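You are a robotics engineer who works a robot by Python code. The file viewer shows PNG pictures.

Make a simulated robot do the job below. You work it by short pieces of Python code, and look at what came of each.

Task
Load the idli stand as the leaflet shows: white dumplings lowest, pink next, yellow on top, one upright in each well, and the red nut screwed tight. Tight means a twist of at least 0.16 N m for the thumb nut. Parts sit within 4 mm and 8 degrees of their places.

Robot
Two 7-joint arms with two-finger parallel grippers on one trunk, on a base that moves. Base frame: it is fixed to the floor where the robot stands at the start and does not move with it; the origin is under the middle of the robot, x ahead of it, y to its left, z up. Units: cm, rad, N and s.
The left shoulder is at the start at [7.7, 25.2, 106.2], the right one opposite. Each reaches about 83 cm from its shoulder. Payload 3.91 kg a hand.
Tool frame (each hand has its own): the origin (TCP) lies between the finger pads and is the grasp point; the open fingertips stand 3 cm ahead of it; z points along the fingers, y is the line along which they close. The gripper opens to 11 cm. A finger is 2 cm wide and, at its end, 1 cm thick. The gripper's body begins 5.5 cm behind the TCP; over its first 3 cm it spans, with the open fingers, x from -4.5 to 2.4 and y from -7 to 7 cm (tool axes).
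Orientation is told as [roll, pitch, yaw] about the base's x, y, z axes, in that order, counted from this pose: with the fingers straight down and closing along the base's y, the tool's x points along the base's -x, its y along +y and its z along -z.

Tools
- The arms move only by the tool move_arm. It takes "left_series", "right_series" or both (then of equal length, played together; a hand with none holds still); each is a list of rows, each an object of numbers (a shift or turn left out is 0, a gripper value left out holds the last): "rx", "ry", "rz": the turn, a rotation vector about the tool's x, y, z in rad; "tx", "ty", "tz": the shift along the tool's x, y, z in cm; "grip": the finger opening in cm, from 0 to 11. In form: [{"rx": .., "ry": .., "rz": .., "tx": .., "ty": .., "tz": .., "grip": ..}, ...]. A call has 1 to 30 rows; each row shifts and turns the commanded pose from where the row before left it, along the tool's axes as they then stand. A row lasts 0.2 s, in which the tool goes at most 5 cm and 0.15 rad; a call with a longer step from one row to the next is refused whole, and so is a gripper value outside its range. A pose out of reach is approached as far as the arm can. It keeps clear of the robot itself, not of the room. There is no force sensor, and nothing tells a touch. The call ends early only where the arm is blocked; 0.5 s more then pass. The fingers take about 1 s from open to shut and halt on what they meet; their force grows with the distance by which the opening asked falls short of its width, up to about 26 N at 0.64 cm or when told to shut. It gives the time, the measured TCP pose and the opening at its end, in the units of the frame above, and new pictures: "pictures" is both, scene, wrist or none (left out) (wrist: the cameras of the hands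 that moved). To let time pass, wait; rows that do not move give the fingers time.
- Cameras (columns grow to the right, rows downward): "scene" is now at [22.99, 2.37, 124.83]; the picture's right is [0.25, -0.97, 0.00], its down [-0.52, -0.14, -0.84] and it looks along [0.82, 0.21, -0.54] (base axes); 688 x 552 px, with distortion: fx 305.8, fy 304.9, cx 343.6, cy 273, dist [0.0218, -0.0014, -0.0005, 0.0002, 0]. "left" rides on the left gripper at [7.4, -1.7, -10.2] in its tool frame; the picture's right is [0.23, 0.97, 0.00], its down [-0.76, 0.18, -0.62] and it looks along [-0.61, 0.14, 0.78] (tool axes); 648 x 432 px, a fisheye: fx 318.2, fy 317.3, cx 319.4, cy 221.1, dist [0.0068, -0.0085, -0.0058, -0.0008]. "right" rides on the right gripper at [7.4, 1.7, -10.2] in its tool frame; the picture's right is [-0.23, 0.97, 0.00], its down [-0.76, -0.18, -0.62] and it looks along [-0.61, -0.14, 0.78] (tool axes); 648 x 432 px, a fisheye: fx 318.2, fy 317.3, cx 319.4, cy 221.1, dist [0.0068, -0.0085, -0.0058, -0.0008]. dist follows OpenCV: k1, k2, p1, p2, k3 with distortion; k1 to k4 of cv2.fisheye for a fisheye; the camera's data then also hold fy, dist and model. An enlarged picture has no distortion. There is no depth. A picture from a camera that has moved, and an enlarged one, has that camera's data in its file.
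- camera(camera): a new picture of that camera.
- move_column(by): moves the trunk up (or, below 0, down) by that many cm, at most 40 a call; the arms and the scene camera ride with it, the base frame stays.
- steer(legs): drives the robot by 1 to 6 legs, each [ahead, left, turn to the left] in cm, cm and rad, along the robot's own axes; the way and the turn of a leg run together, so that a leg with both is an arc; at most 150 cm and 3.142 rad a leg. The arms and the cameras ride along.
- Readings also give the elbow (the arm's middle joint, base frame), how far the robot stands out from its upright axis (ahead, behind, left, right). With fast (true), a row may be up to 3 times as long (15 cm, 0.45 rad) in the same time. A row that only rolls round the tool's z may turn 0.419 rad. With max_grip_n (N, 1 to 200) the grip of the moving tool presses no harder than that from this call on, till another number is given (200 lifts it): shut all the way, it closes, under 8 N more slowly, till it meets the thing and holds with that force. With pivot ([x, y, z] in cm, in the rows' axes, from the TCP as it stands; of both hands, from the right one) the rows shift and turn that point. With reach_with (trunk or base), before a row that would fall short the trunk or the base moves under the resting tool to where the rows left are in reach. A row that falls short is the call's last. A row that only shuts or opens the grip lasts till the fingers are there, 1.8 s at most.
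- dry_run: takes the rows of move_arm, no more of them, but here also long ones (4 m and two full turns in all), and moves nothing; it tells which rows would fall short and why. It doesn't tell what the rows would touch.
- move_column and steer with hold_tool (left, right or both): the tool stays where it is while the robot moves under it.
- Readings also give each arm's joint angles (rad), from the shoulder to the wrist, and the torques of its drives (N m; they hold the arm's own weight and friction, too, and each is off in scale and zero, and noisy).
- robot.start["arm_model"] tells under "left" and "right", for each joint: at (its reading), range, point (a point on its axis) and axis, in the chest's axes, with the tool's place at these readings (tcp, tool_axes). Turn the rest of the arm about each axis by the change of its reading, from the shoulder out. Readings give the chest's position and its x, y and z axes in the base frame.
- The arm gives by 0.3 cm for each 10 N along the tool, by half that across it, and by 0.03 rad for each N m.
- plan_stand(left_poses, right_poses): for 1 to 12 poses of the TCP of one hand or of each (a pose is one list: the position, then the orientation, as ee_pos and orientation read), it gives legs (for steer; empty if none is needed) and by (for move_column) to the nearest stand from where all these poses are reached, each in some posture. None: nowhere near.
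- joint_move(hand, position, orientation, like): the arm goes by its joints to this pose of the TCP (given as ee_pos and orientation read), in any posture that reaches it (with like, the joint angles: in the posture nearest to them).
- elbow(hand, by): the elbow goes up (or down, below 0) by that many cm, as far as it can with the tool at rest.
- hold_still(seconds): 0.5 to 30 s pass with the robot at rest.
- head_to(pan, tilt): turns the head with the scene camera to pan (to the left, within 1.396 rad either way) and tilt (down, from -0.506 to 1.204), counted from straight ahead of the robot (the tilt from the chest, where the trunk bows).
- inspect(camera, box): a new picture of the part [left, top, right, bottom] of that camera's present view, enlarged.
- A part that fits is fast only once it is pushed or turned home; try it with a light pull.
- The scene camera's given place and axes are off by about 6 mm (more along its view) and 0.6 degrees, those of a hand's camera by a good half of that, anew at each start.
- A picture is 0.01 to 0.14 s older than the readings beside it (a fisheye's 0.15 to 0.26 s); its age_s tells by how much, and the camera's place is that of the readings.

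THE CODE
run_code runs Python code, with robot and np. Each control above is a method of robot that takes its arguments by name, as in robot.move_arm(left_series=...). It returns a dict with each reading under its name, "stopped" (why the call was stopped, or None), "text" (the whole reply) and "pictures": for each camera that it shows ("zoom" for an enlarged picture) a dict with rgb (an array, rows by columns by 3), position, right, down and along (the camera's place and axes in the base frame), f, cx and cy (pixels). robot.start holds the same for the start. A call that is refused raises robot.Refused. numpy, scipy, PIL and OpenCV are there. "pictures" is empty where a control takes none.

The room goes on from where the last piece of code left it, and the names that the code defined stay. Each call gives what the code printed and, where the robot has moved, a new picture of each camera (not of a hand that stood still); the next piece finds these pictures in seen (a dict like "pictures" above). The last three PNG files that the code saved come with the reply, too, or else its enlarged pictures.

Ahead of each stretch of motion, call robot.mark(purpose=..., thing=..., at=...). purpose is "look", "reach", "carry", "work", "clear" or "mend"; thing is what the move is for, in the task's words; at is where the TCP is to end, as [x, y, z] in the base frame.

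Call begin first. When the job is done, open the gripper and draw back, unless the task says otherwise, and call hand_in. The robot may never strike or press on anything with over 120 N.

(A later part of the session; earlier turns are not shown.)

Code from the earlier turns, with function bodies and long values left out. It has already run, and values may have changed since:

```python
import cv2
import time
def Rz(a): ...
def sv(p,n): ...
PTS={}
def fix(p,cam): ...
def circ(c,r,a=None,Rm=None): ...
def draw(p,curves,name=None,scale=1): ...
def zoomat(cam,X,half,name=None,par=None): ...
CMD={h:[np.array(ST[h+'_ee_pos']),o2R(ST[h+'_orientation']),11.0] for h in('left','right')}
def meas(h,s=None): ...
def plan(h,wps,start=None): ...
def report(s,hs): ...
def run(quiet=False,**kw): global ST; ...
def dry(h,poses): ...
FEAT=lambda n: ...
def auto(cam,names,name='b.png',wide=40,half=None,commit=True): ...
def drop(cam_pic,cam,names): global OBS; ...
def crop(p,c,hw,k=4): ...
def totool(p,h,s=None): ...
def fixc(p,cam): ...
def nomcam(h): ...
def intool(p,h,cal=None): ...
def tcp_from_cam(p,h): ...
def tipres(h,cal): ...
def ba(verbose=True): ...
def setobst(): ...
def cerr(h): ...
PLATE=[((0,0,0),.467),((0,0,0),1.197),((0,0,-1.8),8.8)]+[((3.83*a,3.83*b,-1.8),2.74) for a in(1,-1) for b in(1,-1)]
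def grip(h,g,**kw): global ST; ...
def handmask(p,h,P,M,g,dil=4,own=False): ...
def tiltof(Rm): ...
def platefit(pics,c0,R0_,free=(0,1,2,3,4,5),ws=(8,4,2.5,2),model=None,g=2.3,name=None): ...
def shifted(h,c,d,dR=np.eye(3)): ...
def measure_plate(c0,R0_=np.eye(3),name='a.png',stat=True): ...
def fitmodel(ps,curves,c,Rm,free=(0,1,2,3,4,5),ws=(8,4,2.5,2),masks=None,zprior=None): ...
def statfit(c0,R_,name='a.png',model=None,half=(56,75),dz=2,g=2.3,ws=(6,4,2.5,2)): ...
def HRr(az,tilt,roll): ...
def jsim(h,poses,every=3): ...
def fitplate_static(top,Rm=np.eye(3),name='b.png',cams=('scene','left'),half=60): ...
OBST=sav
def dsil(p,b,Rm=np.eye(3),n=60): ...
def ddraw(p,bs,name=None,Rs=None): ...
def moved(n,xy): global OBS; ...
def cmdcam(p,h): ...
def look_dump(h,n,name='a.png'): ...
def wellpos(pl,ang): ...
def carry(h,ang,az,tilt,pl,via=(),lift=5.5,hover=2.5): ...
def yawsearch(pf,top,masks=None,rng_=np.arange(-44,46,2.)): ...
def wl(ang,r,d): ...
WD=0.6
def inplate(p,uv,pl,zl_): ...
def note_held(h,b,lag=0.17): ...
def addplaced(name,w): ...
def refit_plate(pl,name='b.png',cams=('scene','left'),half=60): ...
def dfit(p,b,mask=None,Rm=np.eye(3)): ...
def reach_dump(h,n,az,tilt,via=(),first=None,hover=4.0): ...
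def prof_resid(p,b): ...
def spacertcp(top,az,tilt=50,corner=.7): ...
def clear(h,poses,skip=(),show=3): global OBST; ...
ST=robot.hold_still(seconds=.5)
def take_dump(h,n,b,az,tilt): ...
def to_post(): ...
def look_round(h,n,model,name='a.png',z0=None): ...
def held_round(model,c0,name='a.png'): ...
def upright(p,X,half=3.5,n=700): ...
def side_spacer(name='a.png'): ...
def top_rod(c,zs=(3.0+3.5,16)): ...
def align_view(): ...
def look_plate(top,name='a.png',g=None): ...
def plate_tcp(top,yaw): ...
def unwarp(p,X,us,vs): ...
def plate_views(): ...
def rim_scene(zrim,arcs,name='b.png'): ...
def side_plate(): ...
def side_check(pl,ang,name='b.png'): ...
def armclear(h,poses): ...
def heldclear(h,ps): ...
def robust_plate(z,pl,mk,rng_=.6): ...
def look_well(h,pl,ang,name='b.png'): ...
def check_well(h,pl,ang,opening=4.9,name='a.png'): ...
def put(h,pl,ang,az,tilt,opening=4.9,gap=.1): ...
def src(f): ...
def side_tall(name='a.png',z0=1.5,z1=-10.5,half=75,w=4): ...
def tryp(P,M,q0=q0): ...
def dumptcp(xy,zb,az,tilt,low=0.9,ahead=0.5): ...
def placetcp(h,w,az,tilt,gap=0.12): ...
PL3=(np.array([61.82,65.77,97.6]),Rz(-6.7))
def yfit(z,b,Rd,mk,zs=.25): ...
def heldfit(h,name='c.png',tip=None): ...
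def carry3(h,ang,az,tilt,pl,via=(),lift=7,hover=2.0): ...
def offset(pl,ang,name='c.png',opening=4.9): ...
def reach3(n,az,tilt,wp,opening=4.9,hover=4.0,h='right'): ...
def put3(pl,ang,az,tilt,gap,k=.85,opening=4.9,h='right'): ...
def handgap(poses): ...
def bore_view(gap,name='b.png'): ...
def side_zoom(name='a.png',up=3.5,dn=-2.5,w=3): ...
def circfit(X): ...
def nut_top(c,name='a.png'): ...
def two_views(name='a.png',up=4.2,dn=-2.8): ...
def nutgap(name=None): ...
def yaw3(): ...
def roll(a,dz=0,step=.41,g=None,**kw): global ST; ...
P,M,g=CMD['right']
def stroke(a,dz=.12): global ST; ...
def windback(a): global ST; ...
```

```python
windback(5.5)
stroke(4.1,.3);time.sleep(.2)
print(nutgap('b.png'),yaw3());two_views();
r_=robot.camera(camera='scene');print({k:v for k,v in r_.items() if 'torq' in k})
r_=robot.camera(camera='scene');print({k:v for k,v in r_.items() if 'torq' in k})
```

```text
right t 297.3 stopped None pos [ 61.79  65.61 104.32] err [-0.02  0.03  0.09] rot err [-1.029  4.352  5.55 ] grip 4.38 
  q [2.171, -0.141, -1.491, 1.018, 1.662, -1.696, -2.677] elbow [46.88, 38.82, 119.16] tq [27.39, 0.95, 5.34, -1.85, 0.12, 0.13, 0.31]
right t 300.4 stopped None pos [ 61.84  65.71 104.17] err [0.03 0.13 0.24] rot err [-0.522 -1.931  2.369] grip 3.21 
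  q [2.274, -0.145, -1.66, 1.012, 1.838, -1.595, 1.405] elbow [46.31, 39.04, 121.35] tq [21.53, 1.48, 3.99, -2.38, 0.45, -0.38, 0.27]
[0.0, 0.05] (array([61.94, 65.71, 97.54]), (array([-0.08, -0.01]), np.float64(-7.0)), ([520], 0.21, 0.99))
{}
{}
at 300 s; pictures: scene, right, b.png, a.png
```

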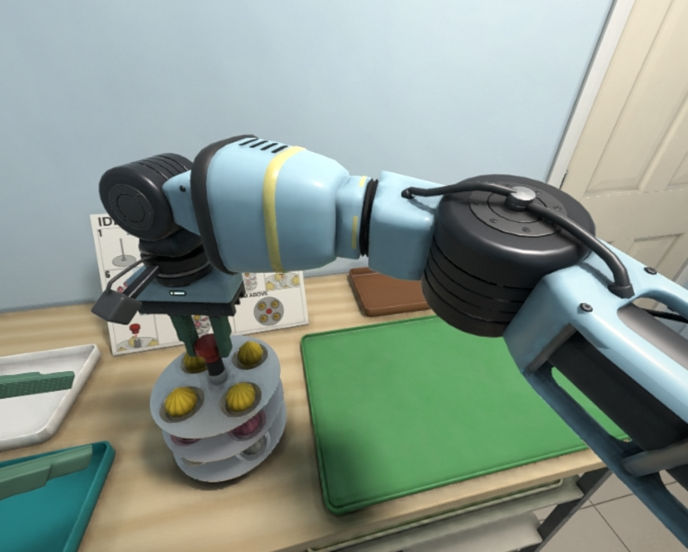

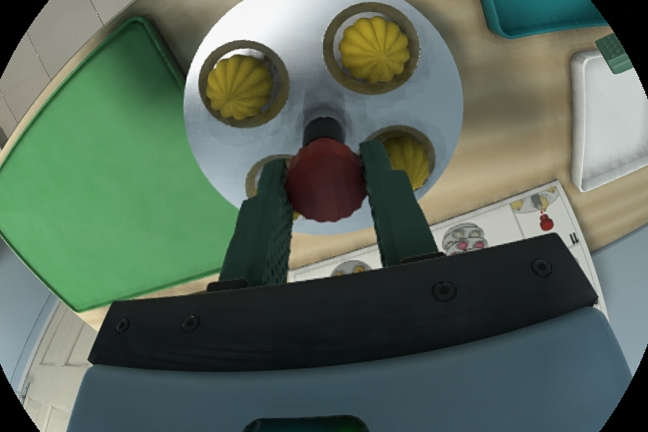

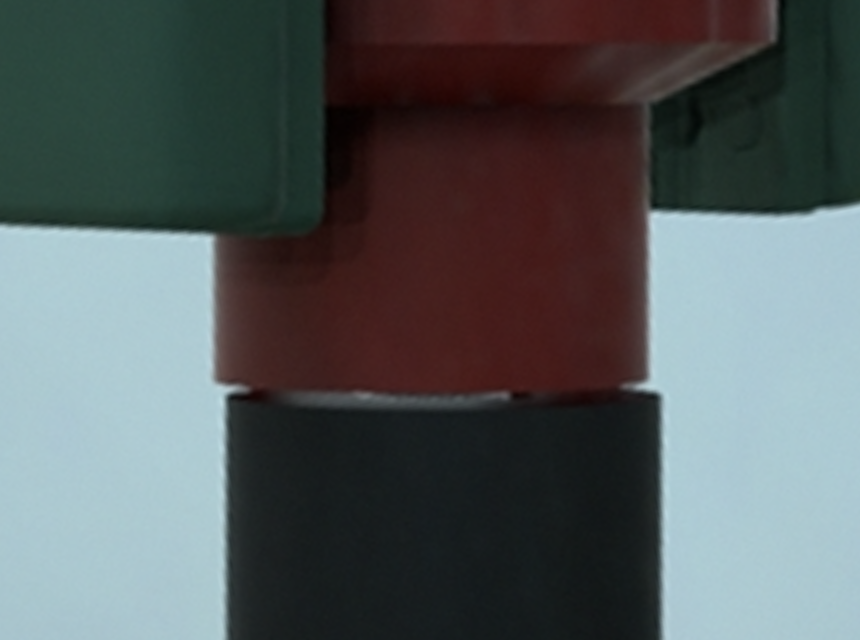

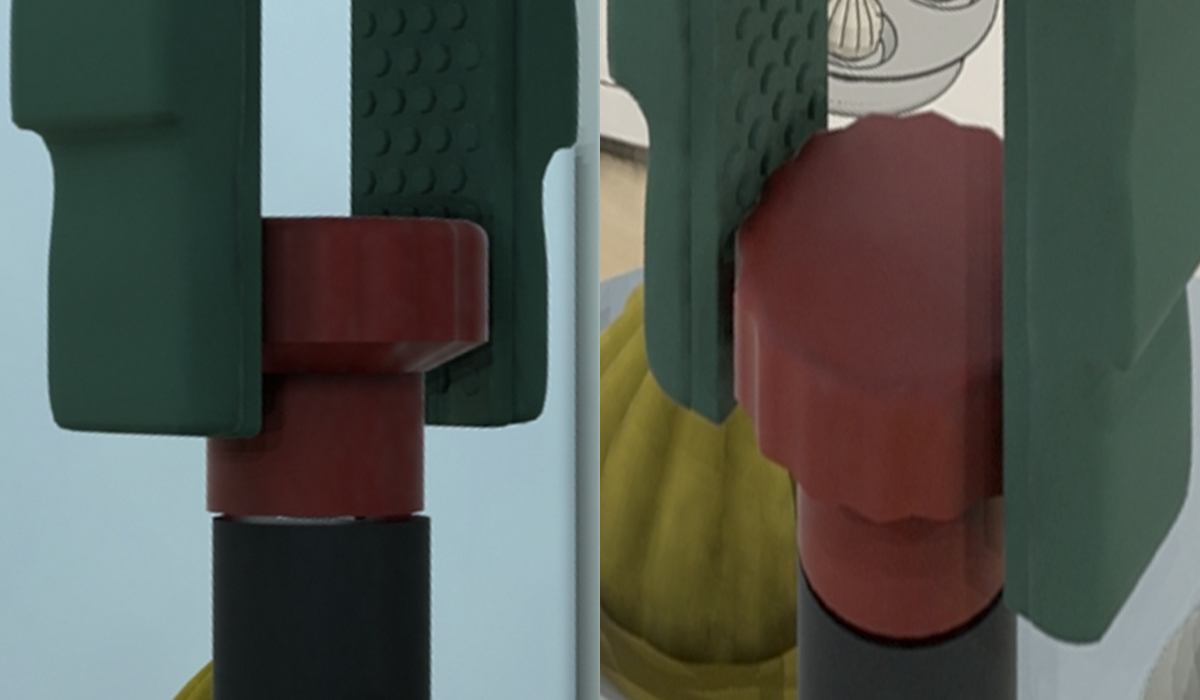

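```python
roll(1.4);time.sleep(.2)
print(nutgap('b.png'),yaw3())
TQ=[ST['right_joint torques'][6]]
if ST['right_joint torques'][6]<.42:
    windback(5.5);time.sleep(.2);print(nutgap('c.png'),yaw3());two_views()
```

```text
right t 301.5 stopped None pos [ 61.76  65.61 104.21] err [-0.05  0.03  0.28] rot err [0.091 0.996 7.369] grip 3.21 
  q [2.34, -0.152, -1.766, 1.018, 1.957, -1.532, 2.782] elbow [45.86, 38.85, 123.57] tq [22.03, 1.74, 3.25, -4.05, 0.01, 0.2, 0.28]
[0.0, 0.0] (array([61.94, 65.71, 97.54]), (array([-0.07, -0.  ]), np.float64(-7.0)), ([520], 0.2, 0.98))
right t 305.2 stopped None pos [ 61.6   65.68 104.04] err [-0.21  0.1   0.11] rot err [-1.157  2.943  6.553] grip 4.43 
  q [2.178, -0.143, -1.497, 1.019, 1.667, -1.693, -2.677] elbow [47.04, 38.67, 119.01] tq [25.93, 0.71, 5.09, -2.07, 0.12, 0.14, 0.31]
[0.0, 0.0] (array([61.95, 65.71, 97.54]), (array([-0.1,  0. ]), np.float64(-7.0)), ([498], 0.2, 0.97))
at 305 s; pictures: scene, right, b.png, c.png, a.png
```

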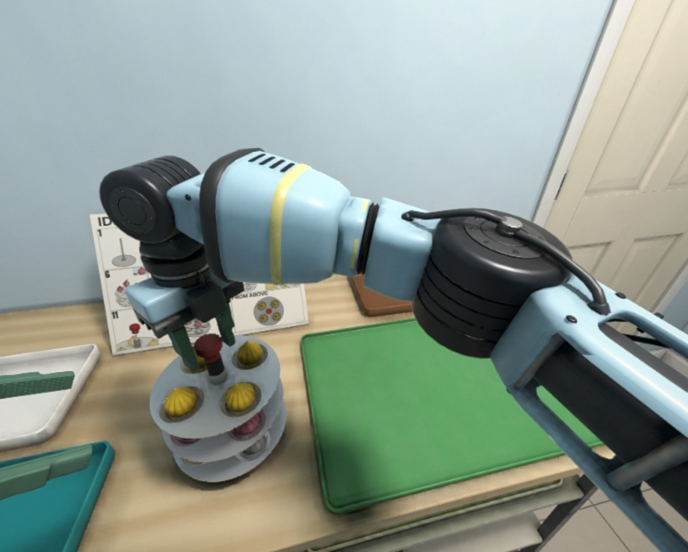

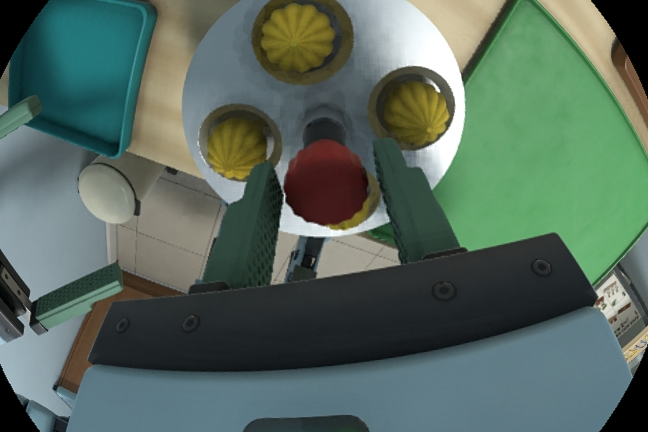

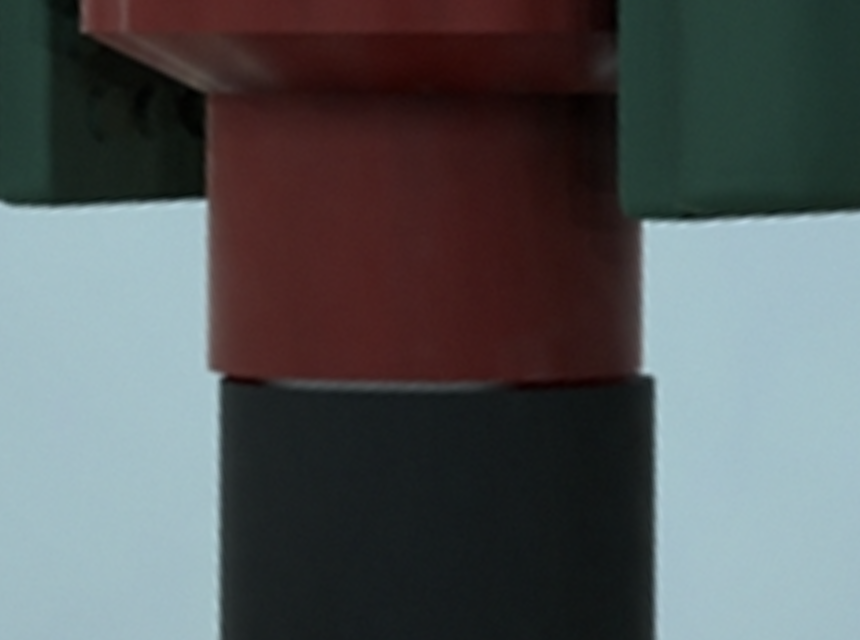

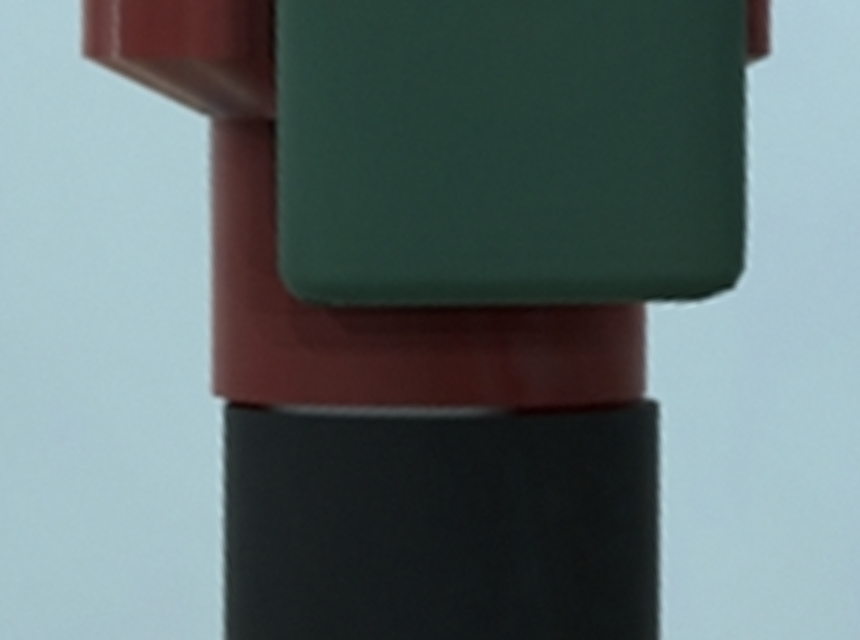

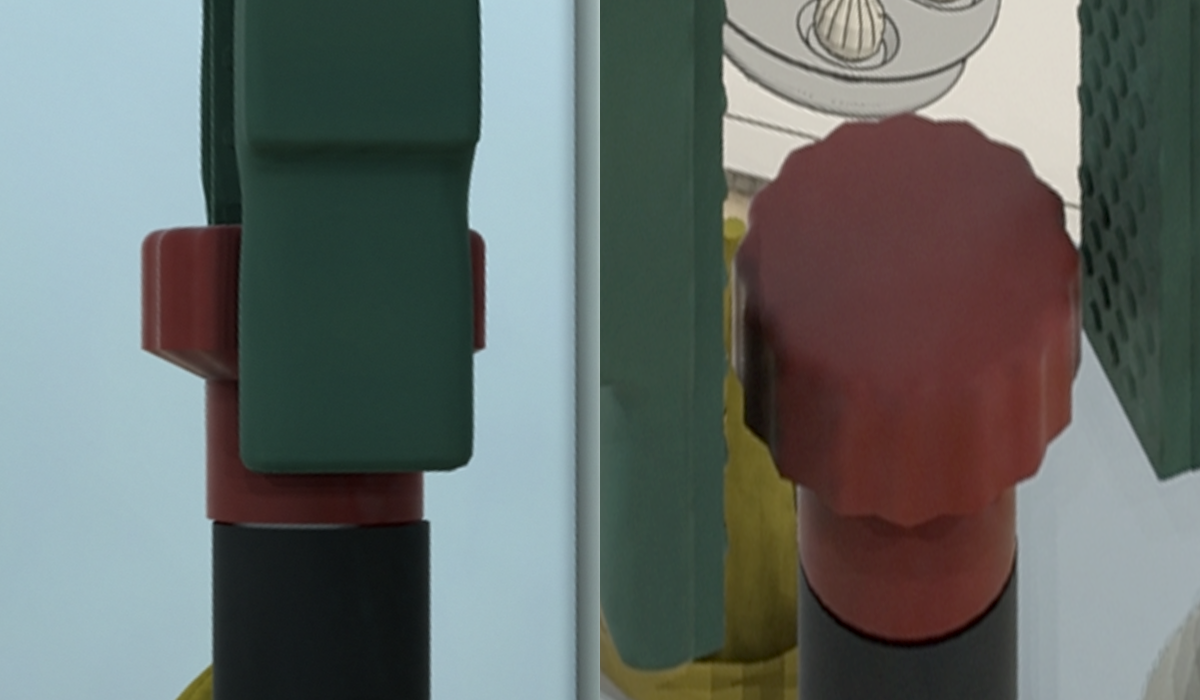

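```python
robot.mark(purpose='work',thing='red nut',at=(CMD['right'][0]-[0,0,.1]).round(1).tolist())
stroke(1.2,.55);tot=1.2;LOG=[(tot,ST['right_joint torques'][6],ST['right_joint angles'][6],yaw3()[1][1])];print(LOG[-1])
while tot<2.7 and LOG[-1][1]<.45 and abs(LOG[-1][3]+7)<1.5:
    roll(.25);tot+=.25;LOG.append((round(tot,2),ST['right_joint torques'][6],ST['right_joint angles'][6],yaw3()[1][1]));print(LOG[-1])
nutgap('b.png');two_views();
```

```text
right t 306.9 stopped None pos [ 61.6   65.76 103.97] err [-0.21  0.18  0.59] rot err [-1.531 -4.864  9.372] grip 3.22 
  q [2.204, -0.14, -1.532, 1.025, 1.703, -1.669, -1.477] elbow [46.59, 39.16, 119.44] tq [19.51, 0.71, 2.59, -1.64, 0.22, -0.54, 0.32]
(1.2, 0.32, -1.477, np.float64(-7.0))
right t 307.5 stopped None pos [ 61.61  65.77 103.96] err [-0.2   0.19  0.58] rot err [-1.279 -4.285  6.373] grip 3.22 
  q [2.203, -0.141, -1.538, 1.023, 1.705, -1.665, -1.225] elbow [46.76, 38.77, 119.56] tq [20.19, 1.29, 3.42, -1.22, 0.31, -0.21, 0.29]
(1.45, 0.29, -1.225, np.float64(-7.0))
right t 308.1 stopped None pos [ 61.62  65.78 103.96] err [-0.19  0.2   0.58] rot err [-1.458 -3.298  5.372] grip 3.22 
  q [2.197, -0.143, -1.557, 1.018, 1.717, -1.649, -0.979] elbow [46.6, 38.71, 120.13] tq [20.03, 1.11, 2.8, -2.06, 0.32, -0.43, 0.36]
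(1.7, 0.36, -0.979, np.float64(-7.0))
right t 308.6 stopped None pos [ 61.63  65.78 103.95] err [-0.18  0.2   0.57] rot err [-1.274 -2.525  8.371] grip 3.22 
  q [2.196, -0.143, -1.553, 1.018, 1.716, -1.653, -0.733] elbow [46.6, 38.71, 120.13] tq [19.19, 1.23, 3.07, -1.05, 0.2, -0.29, 0.27]
(1.95, 0.27, -0.733, np.float64(-7.0))
right t 309.1 stopped None pos [ 61.64  65.78 103.95] err [-0.17  0.2   0.57] rot err [ 2.263 -3.857  6.365] grip 3.22 
  q [2.192, -0.141, -1.548, 1.019, 1.71, -1.653, -0.48] elbow [46.57, 38.62, 119.72] tq [19.08, 0.75, 3.1, -1.04, 0.24, -0.21, 0.28]
(2.2, 0.28, -0.48, np.float64(-7.0))
right t 309.7 stopped None pos [ 61.65  65.78 103.94] err [-0.16  0.2   0.56] rot err [ 1.237 -4.298  5.365] grip 3.22 
  q [2.243, -0.14, -1.588, 1.025, 1.765, -1.632, -0.227] elbow [46.78, 38.74, 120.37] tq [19.0, 0.73, 3.02, -1.21, 0.42, -0.5, 0.39]
(2.45, 0.39, -0.227, np.float64(-7.0))
right t 310.2 stopped None pos [ 61.71  65.74 103.99] err [-0.1   0.16  0.61] rot err [ 3.355 -7.053  8.354] grip 3.22 
  q [2.241, -0.14, -1.587, 1.023, 1.763, -1.634, 0.019] elbow [46.78, 38.74, 120.37] tq [19.77, 0.6, 2.64, -1.16, 0.59, -0.46, 0.3]
(2.7, 0.3, 0.019, np.float64(-7.1))
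at 310 s; pictures: scene, right, b.png, a.png
```

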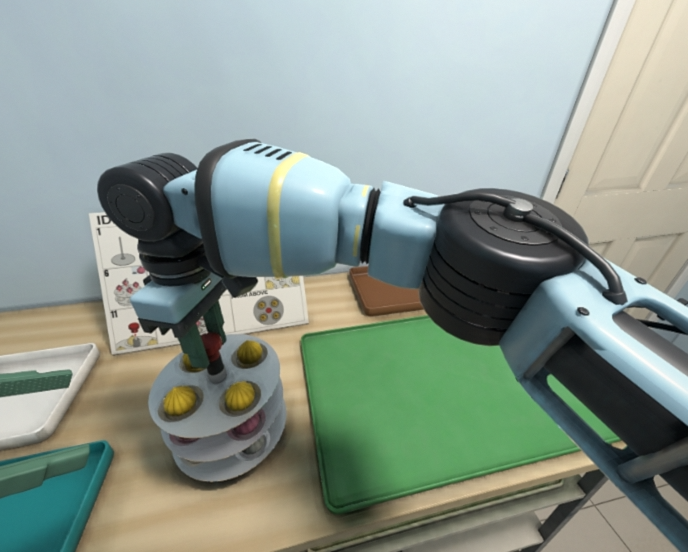

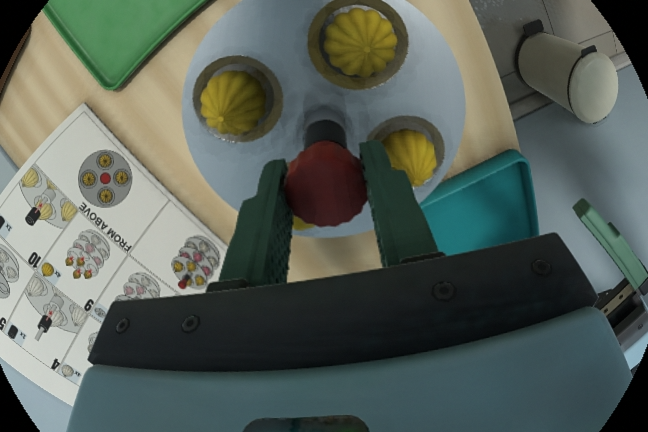

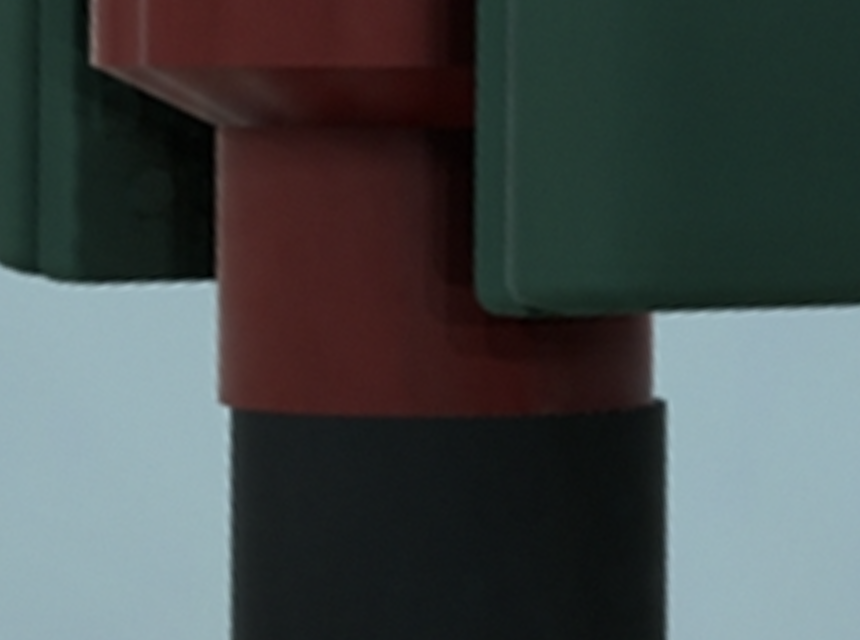

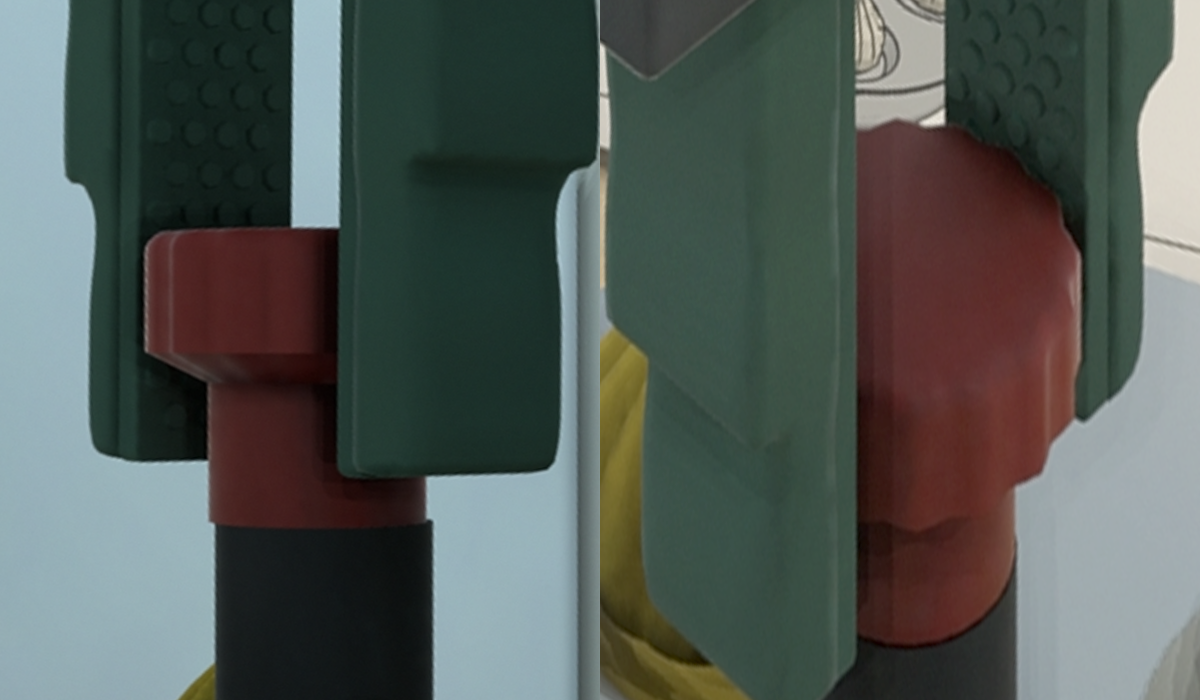

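```python
while tot<4.2 and LOG[-1][1]<.52 and abs(LOG[-1][3]+7)<1.5:
    roll(.25);tot+=.25;LOG.append((round(tot,2),ST['right_joint torques'][6],ST['right_joint angles'][6],yaw3()[1][1]));print(LOG[-1])
nutgap('b.png');two_views();P,M,g=CMD['right'];zN6=nut_top(P-[0,0,.2],'c.png')
```

```text
right t 310.7 stopped None pos [ 61.71  65.73 103.99] err [-0.1   0.15  0.61] rot err [ 5.092 -8.005  7.356] grip 3.22 
  q [2.241, -0.138, -1.587, 1.028, 1.761, -1.632, 0.271] elbow [46.82, 38.81, 120.15] tq [18.97, 1.13, 3.06, -1.04, 0.58, -0.33, 0.35]
(2.95, 0.35, 0.271, np.float64(-7.3))
right t 311.4 stopped None pos [ 61.72  65.72 103.98] err [-0.09  0.14  0.6 ] rot err [ 1.172 -6.605  9.36 ] grip 3.22 
  q [2.253, -0.14, -1.614, 1.025, 1.789, -1.616, 0.513] elbow [46.89, 38.44, 120.42] tq [19.03, 0.52, 3.38, -1.42, 0.52, -0.46, 0.45]
(3.2, 0.45, 0.513, np.float64(-7.4))
right t 312.0 stopped None pos [ 61.73  65.71 103.98] err [-0.08  0.13  0.6 ] rot err [-0.126 -7.615  7.359] grip 3.22 
  q [2.253, -0.14, -1.614, 1.025, 1.787, -1.616, 0.764] elbow [46.89, 38.44, 120.42] tq [18.97, 1.25, 3.14, -1.29, 0.65, -0.39, 0.62]
(3.45, 0.62, 0.764, np.float64(-7.4))
at 312 s; pictures: scene, right, b.png, a.png, c.png
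```

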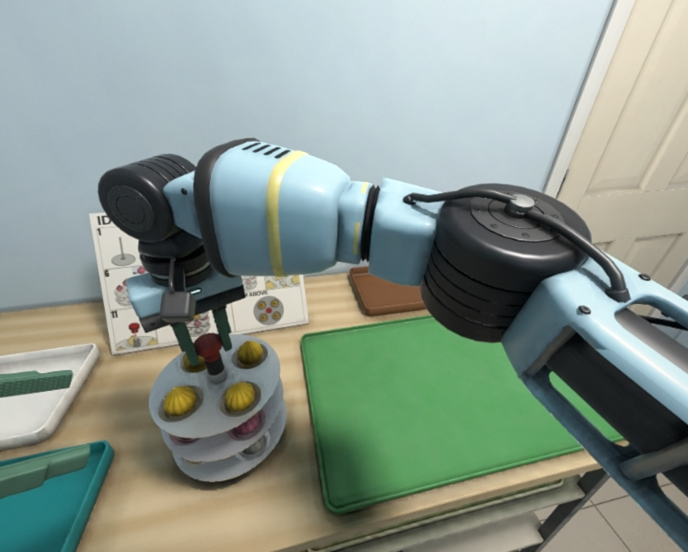

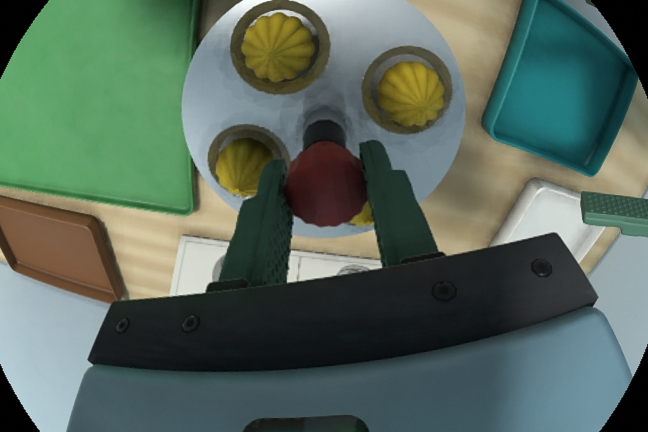

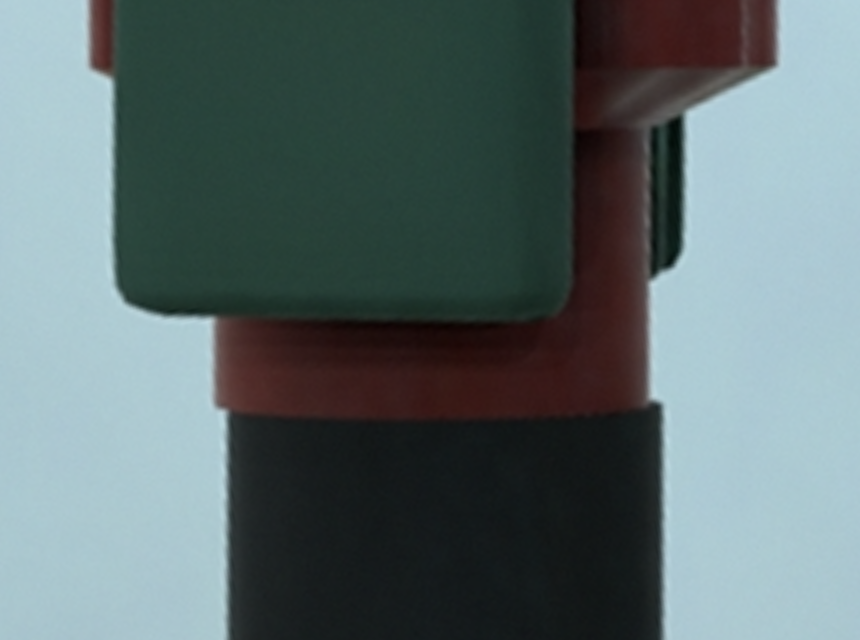

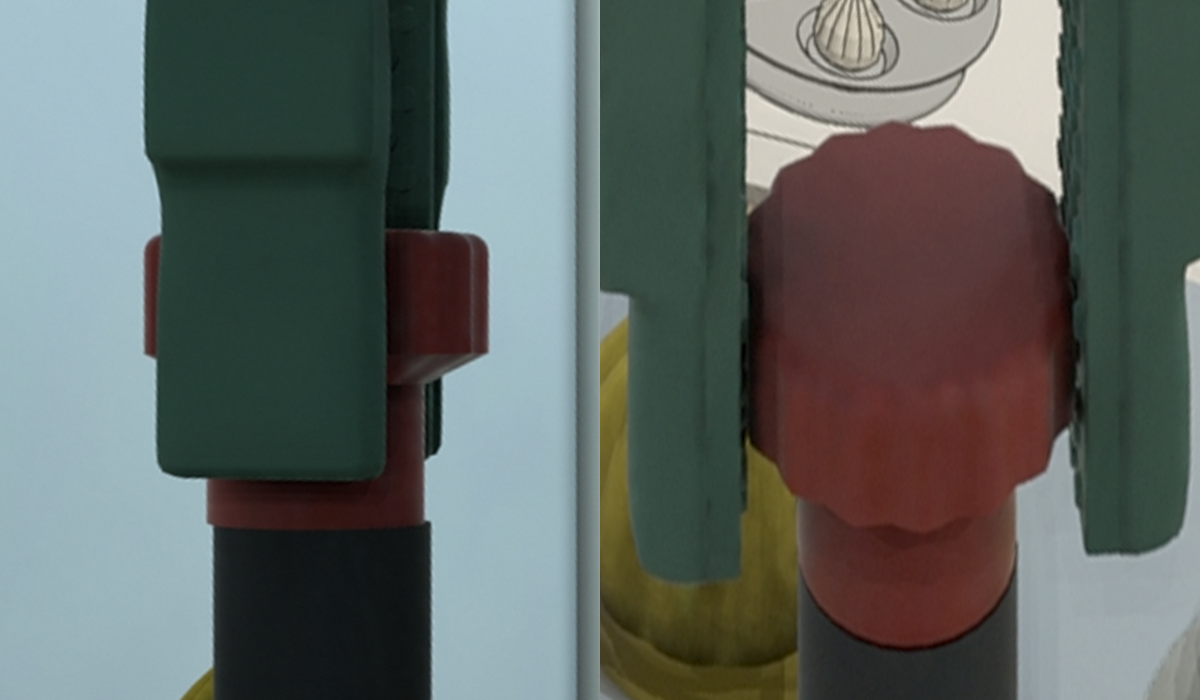

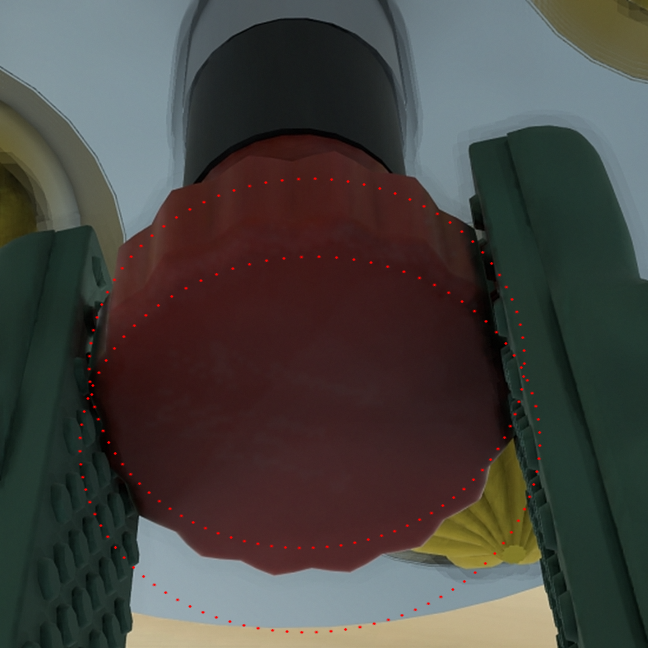

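```python
tq=[]
for i in range(3):
    s=robot.hold_still(seconds=.5);tq.append(s['right_joint torques']);print(s['time'],s['right_joint torques'],s['right_joint angles'][6])
print(yaw3())
```

```text
312.5 [19.15, 0.99, 2.97, -1.62, 0.63, -0.37, 0.5] 0.766
313.0 [19.33, 0.92, 2.89, -0.98, 0.58, -0.39, 0.47] 0.768
313.5 [19.2, 1.13, 3.09, -1.41, 0.59, -0.41, 0.36] 0.768
(array([61.93, 65.7 , 97.52]), (array([-0.11, -0.03]), np.float64(-7.5)), ([519], 0.2, 1.0))
at 313 s; pictures: scene, 1014_zoom.png
```

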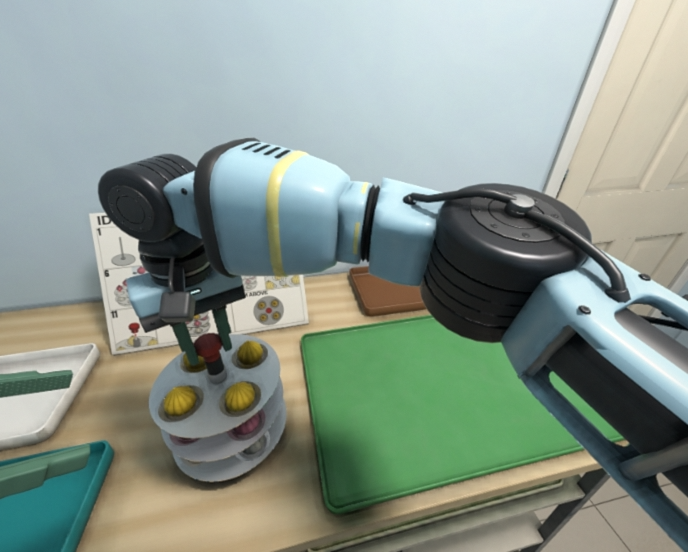

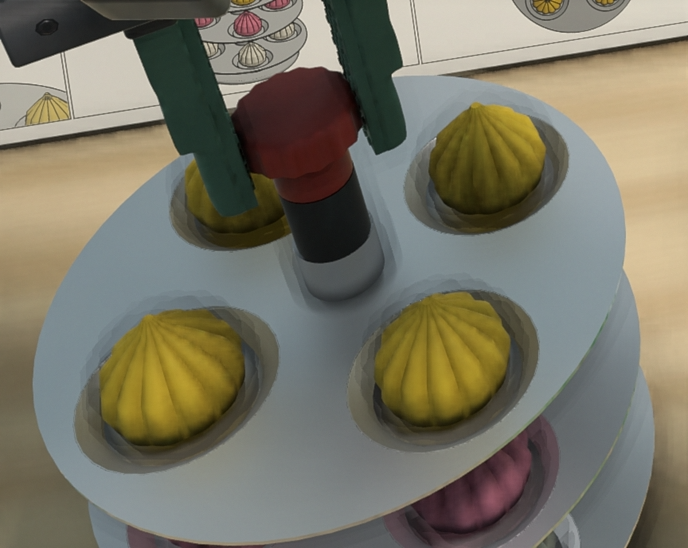

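```python
roll(.22);tot+=.22;print(ST['right_joint torques'][6])
s=robot.hold_still(seconds=.5);print(s['time'],s['right_joint torques'],s['right_joint angles'][6])
print(yaw3());two_views();P,M,g=CMD['right'];zN7=nut_top(P-[0,0,.2],'c.png')
```

```text
right t 314.0 stopped None pos [ 61.72  65.69 103.97] err [-0.09  0.11  0.59] rot err [ 4.802 -4.235 17.379] grip 3.22 
  q [2.274, -0.138, -1.644, 1.028, 1.824, -1.597, 0.972] elbow [46.37, 38.95, 121.42] tq [20.43, 1.82, 3.75, -1.88, 0.51, -0.22, 0.78]
0.78
314.5 [20.83, 1.18, 3.52, -2.15, 0.55, -0.47, 0.64] 0.976
(array([61.94, 65.7 , 97.52]), (array([-0.11, -0.01]), np.float64(-7.5)), ([518], 0.2, 0.98))
at 314 s; pictures: scene, right, a.png, c.png
```

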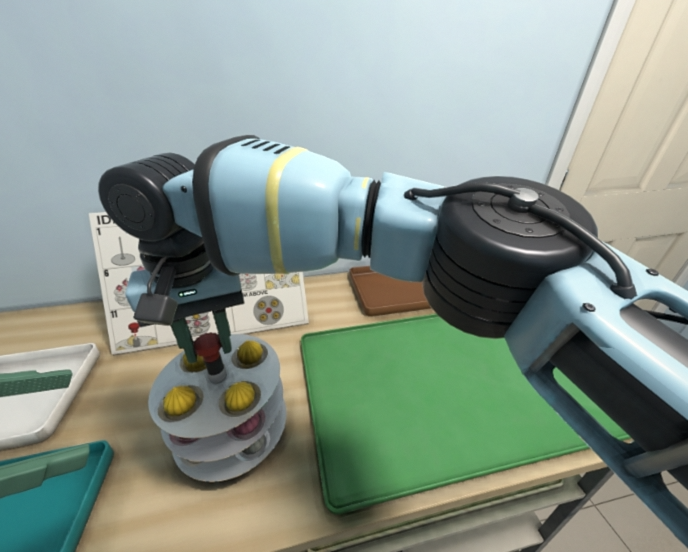

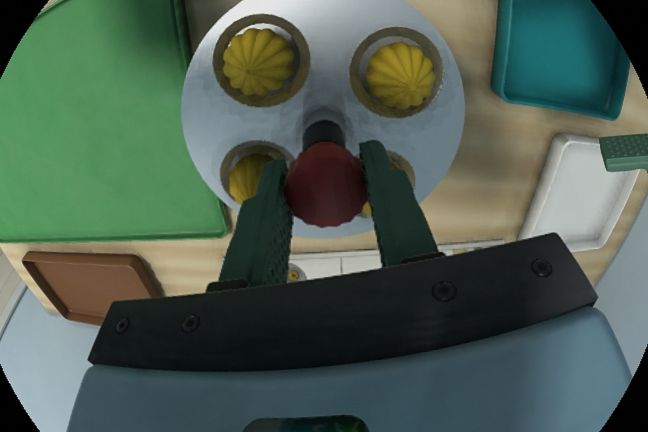

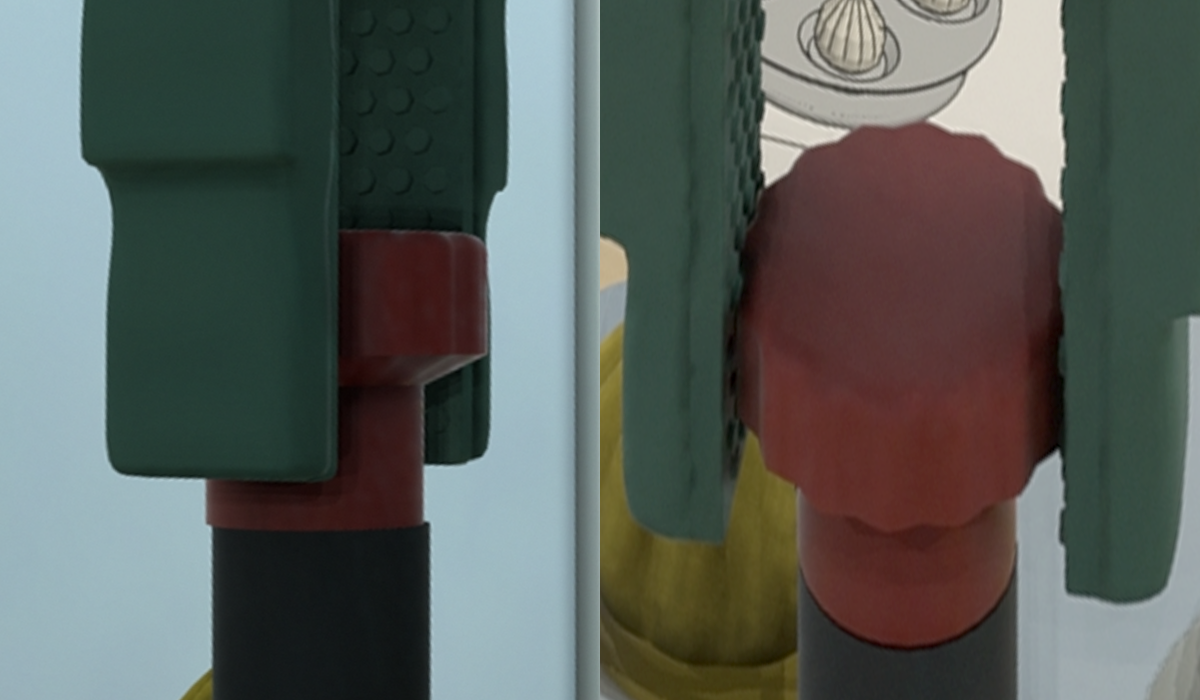

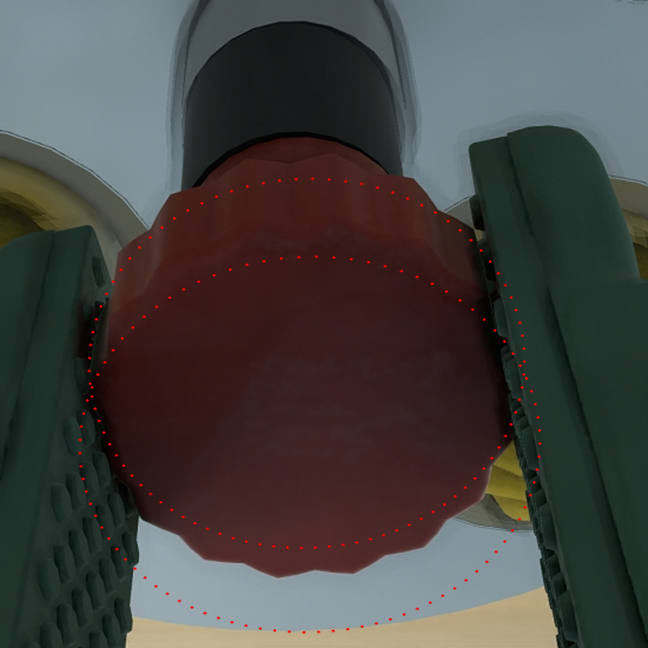

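```python
P,M,g=CMD['right'];END=np.array([55,38,110.]);
robot.mark(purpose='clear',thing='red nut',at=END.tolist())
run(right=plan('right',[dict(P=P+[0,0,.5],v=.5)]),quiet=True)
grip('right',5.5)
P,M,g=CMD['right']
OBST['nut']=[PTS['RT'][:2].copy(),1.8,100,103.2]
ps=plan('right',[dict(P=P+[0,0,5],v=2,r=1.5),dict(P=[59,54,109.5],r=3),dict(P=END,v=3.5)])
clear('right',ps);jsim('right',ps);dry('right',ps)
```

```text
right grip 5.51 t 315.8 None
 clearance [(('fingers', 'nut'), (0.8, 0)), (('fingers', 'rod'), (2.57, 0)), (('fingers', 'sp3'), (2.9, 0))] [(('body', 'nut'), (8.03, 0)), (('body', 'rod'), (9.81, 0)), (('body', 'sp3'), (11.03, 0))]
 model: margin 0.24 lowest elbow 122.0 miss 0.0 end q [ 2.4   0.72 -1.57  1.85  1.9  -1.72  0.99]
every row is in reach
at 316 s; pictures: scene, right
```

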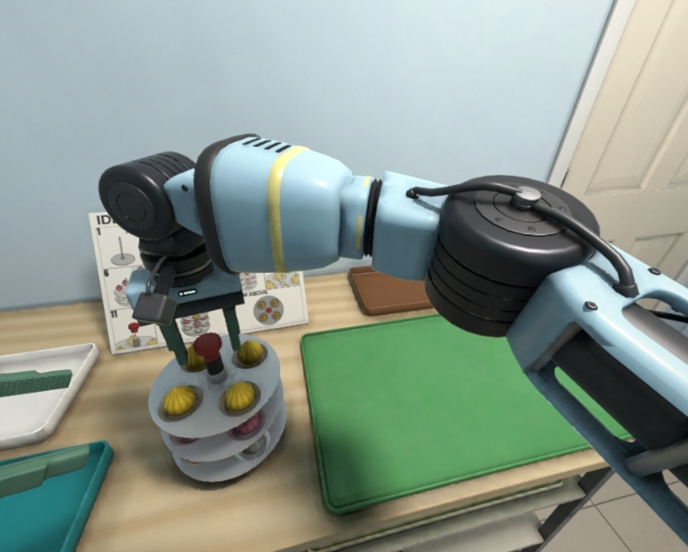

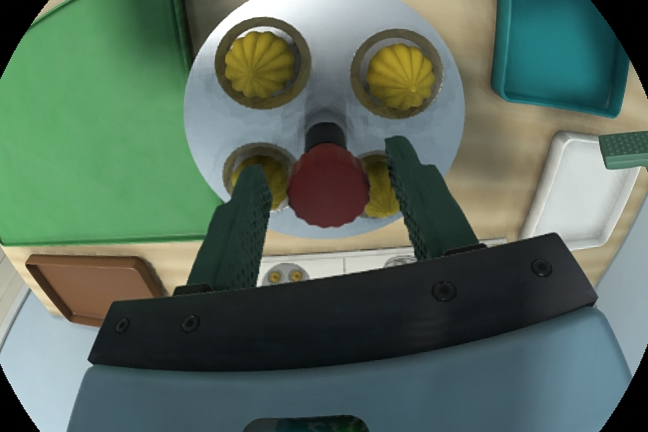

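```python
PLs=[(PL3[0]+[.1,-.05,-10.85],Rz(-7.4)),(PL3[0]+[.1,-.05,-5.45],Rz(-7.4)),(PL3[0]+[.1,-.05,-.05],Rz(-7.4))]
zl=fix(zoomat('left',PL3[0]-[0,0,4.5],135),'left');sv(zl['rgb'][::-1,::-1].copy(),'a.png')
zs=fix(zoomat('scene',PL3[0]-[0,0,5],85),'scene');sv(zs,'b.png')
ims=[]
for pl in PLs:
    z=fix(zoomat('left',pl[0]-[0,0,1.8],112),'left');mk=np.zeros(z['rgb'].shape[:2],np.uint8)
    for p2 in PLs:
        for ang in(45,135,225,315):
            q,n=dsil(z,wellpos(p2,ang)-[0,0,WD]);cv2.fillConvexPoly(mk,(q+5*n).astype(np.int32),1)
    c,Rm,q=fitmodel([z],PLATE[2:],pl[0]+[-.1,-.1,.2],pl[1],masks=[mk],ws=(10,6,4,2.5,2));print(c,tiltof(Rm),q)
    im=draw(z,[circ(cc,r)@Rm.T+c for cc,r in PLATE[2:]]);ims.append(ddraw(dict(z,rgb=im),[wellpos((c,Rm),a)-Rm@[0,0,WD] for a in(45,135,225,315)],Rs=[Rm]*4)[::-1,::-1])
sv(np.hstack(ims),'c.png')
```

```text
[61.921 65.279 86.995] (array([ 0.53, -0.83]), np.float64(-3.9)) ([189], 0.32, 0.87)
[61.76  65.498 92.37 ] (array([0.13, 0.14]), np.float64(-8.1)) ([340], 0.22, 0.97)
[61.819 65.45  97.769] (array([0.12, 0.16]), np.float64(-7.7)) ([305], 0.23, 0.95)
at 316 s; pictures: a.png, b.png, c.png
```

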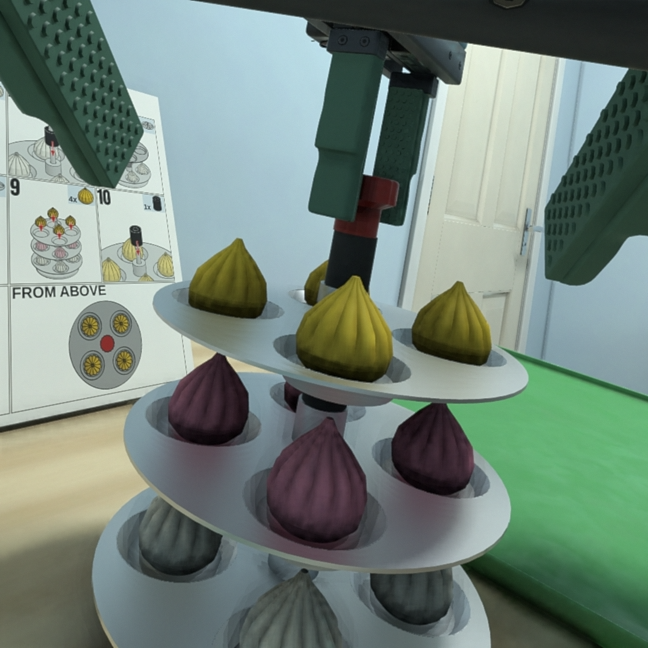

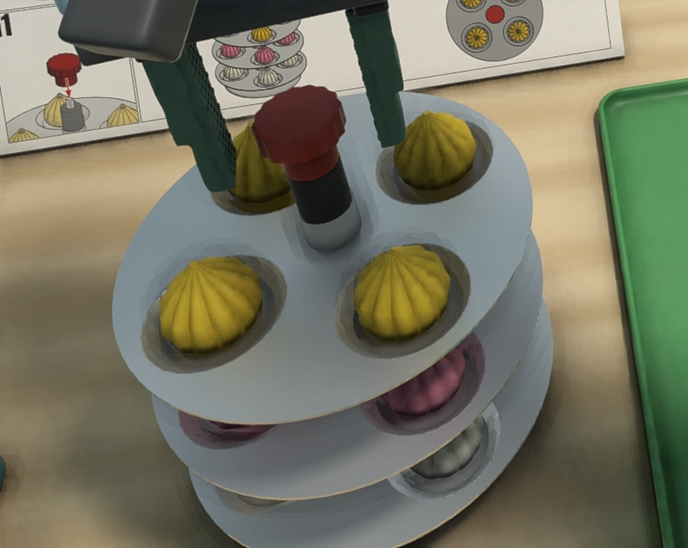

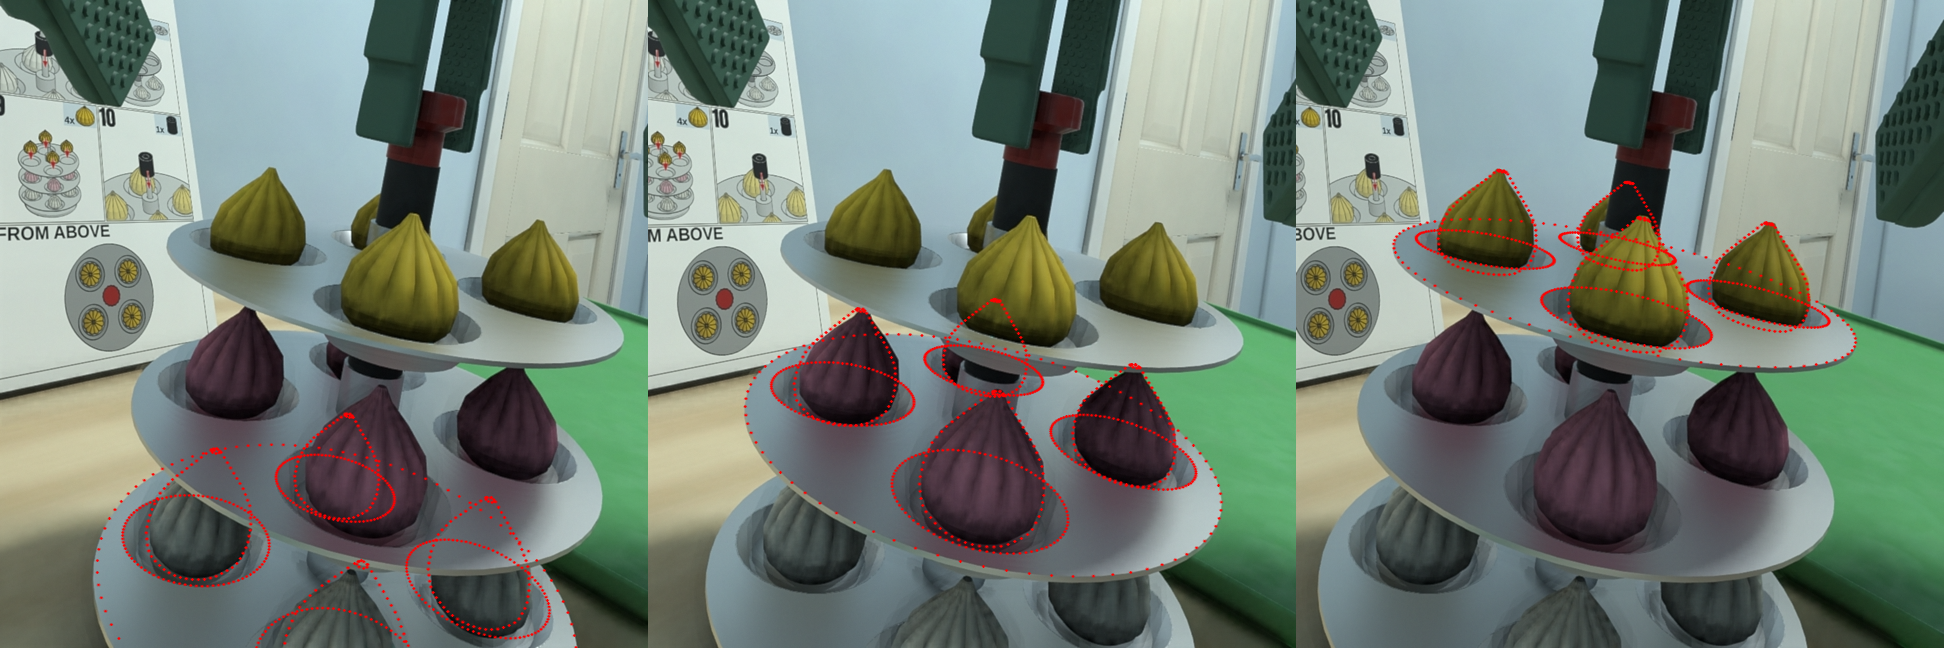

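```python
PLf,MLf,gl=CMD['left']
psl=plan('left',[dict(P=PLf-7*MLf[:,2]*[1,1,0]/np.linalg.norm(MLf[:2,2])+[0,0,0],v=1.0)])
print(psl[-1][0]);jsim('left',psl);dry('left',psl)
robot.mark(purpose='clear',thing='idli stand',at=END.tolist())
run(right=ps,left=psl);time.sleep(.3)
z=fix(zoomat('left',PL3[0]-[0,0,5],110),'left');mk=np.zeros(z['rgb'].shape[:2],np.uint8)
for p2 in PLs:
    for ang in(45,135,225,315):
        q,n=dsil(z,wellpos(p2,ang)-[0,0,WD]+[-.1,-.2,.2]);cv2.fillConvexPoly(mk,(q+5*n).astype(np.int32),1)
c,Rm,q=fitmodel([z],PLATE[2:],PLs[1][0]+[-.1,-.2,.2],PLs[1][1],masks=[mk],ws=(10,6,4,2.5,2));print(c,tiltof(Rm),q)
z1=fix(zoomat('left',c-[0,0,7],85),'left')
c2,R2,q=fitmodel([z1],PLATE[2:],c,Rm,ws=(4,2.5,2));print('tier 2',c2,tiltof(R2),q)
c1,R1,q=fitmodel([z1],PLATE[2:],c2-R2@[0,0,5.4],R2,free=(0,1,5),ws=(5,3,2));print('tier 1',c1,tiltof(R1),q)
im=draw(z1,[circ(cc,r)@R1.T+c1 for cc,r in PLATE[2:]]);sv(ddraw(dict(z1,rgb=im),[wellpos((c1,R1),a)-R1@[0,0,WD] for a in(45,135,225,315)],Rs=[R1]*4)[::-1,::-1].copy(),'a.png')
sv(z['rgb'][::-1,::-1].copy(),'c.png')
PLm=refit_plate(PLs[2],cams=('scene',))
```

```text
[ 50.049  86.046 103.609]
 model: margin 0.23 lowest elbow 113.5 miss 0.0 end q [ 2.08  1.68 -1.64  2.28  2.21 -0.67 -0.78]
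every row is in reach
left t 318.5 stopped None pos [ 49.98  86.25 103.53] err [-0.069  0.204 -0.079] rot err [ 0.421 -0.334  3.064] grip 10.99 
  q [2.061, 1.682, -1.62, 2.276, 2.201, -0.658, -0.773] elbow [14.72, 115.35, 113.9] tq [3.71, -0.51, 4.47, 0.77, 0.41, 0.45, 0.03]
right t 318.5 stopped None pos [ 54.59  38.01 110.01] err [-0.41  0.01  0.01] rot err [ 6.908 -4.927  2.387] grip 5.51 
  q [2.395, 0.728, -1.56, 1.866, 1.901, -1.721, 0.99] elbow [39.75, 11.21, 123.13] tq [21.03, -1.35, 5.78, -3.47, 0.15, -0.02, 0.21]
[62.022 65.538 92.324] (array([0.05, 0.11]), np.float64(-8.0)) ([349], 0.21, 1.0)
tier 2 [62.006 65.572 92.346] (array([0.05, 0.08]), np.float64(-8.0)) ([584], 0.22, 0.94)
tier 1 [62.039 65.577 86.946] (array([0.05, 0.08]), np.float64(-7.8)) ([539], 0.35, 0.93)
plate [61.959 65.727 97.503] (array([-0.05,  0.07]), np.float64(-7.7)) ([603], 0.2, 0.95)
at 318 s; pictures: scene, right, left, a.png, c.png, b.png
```

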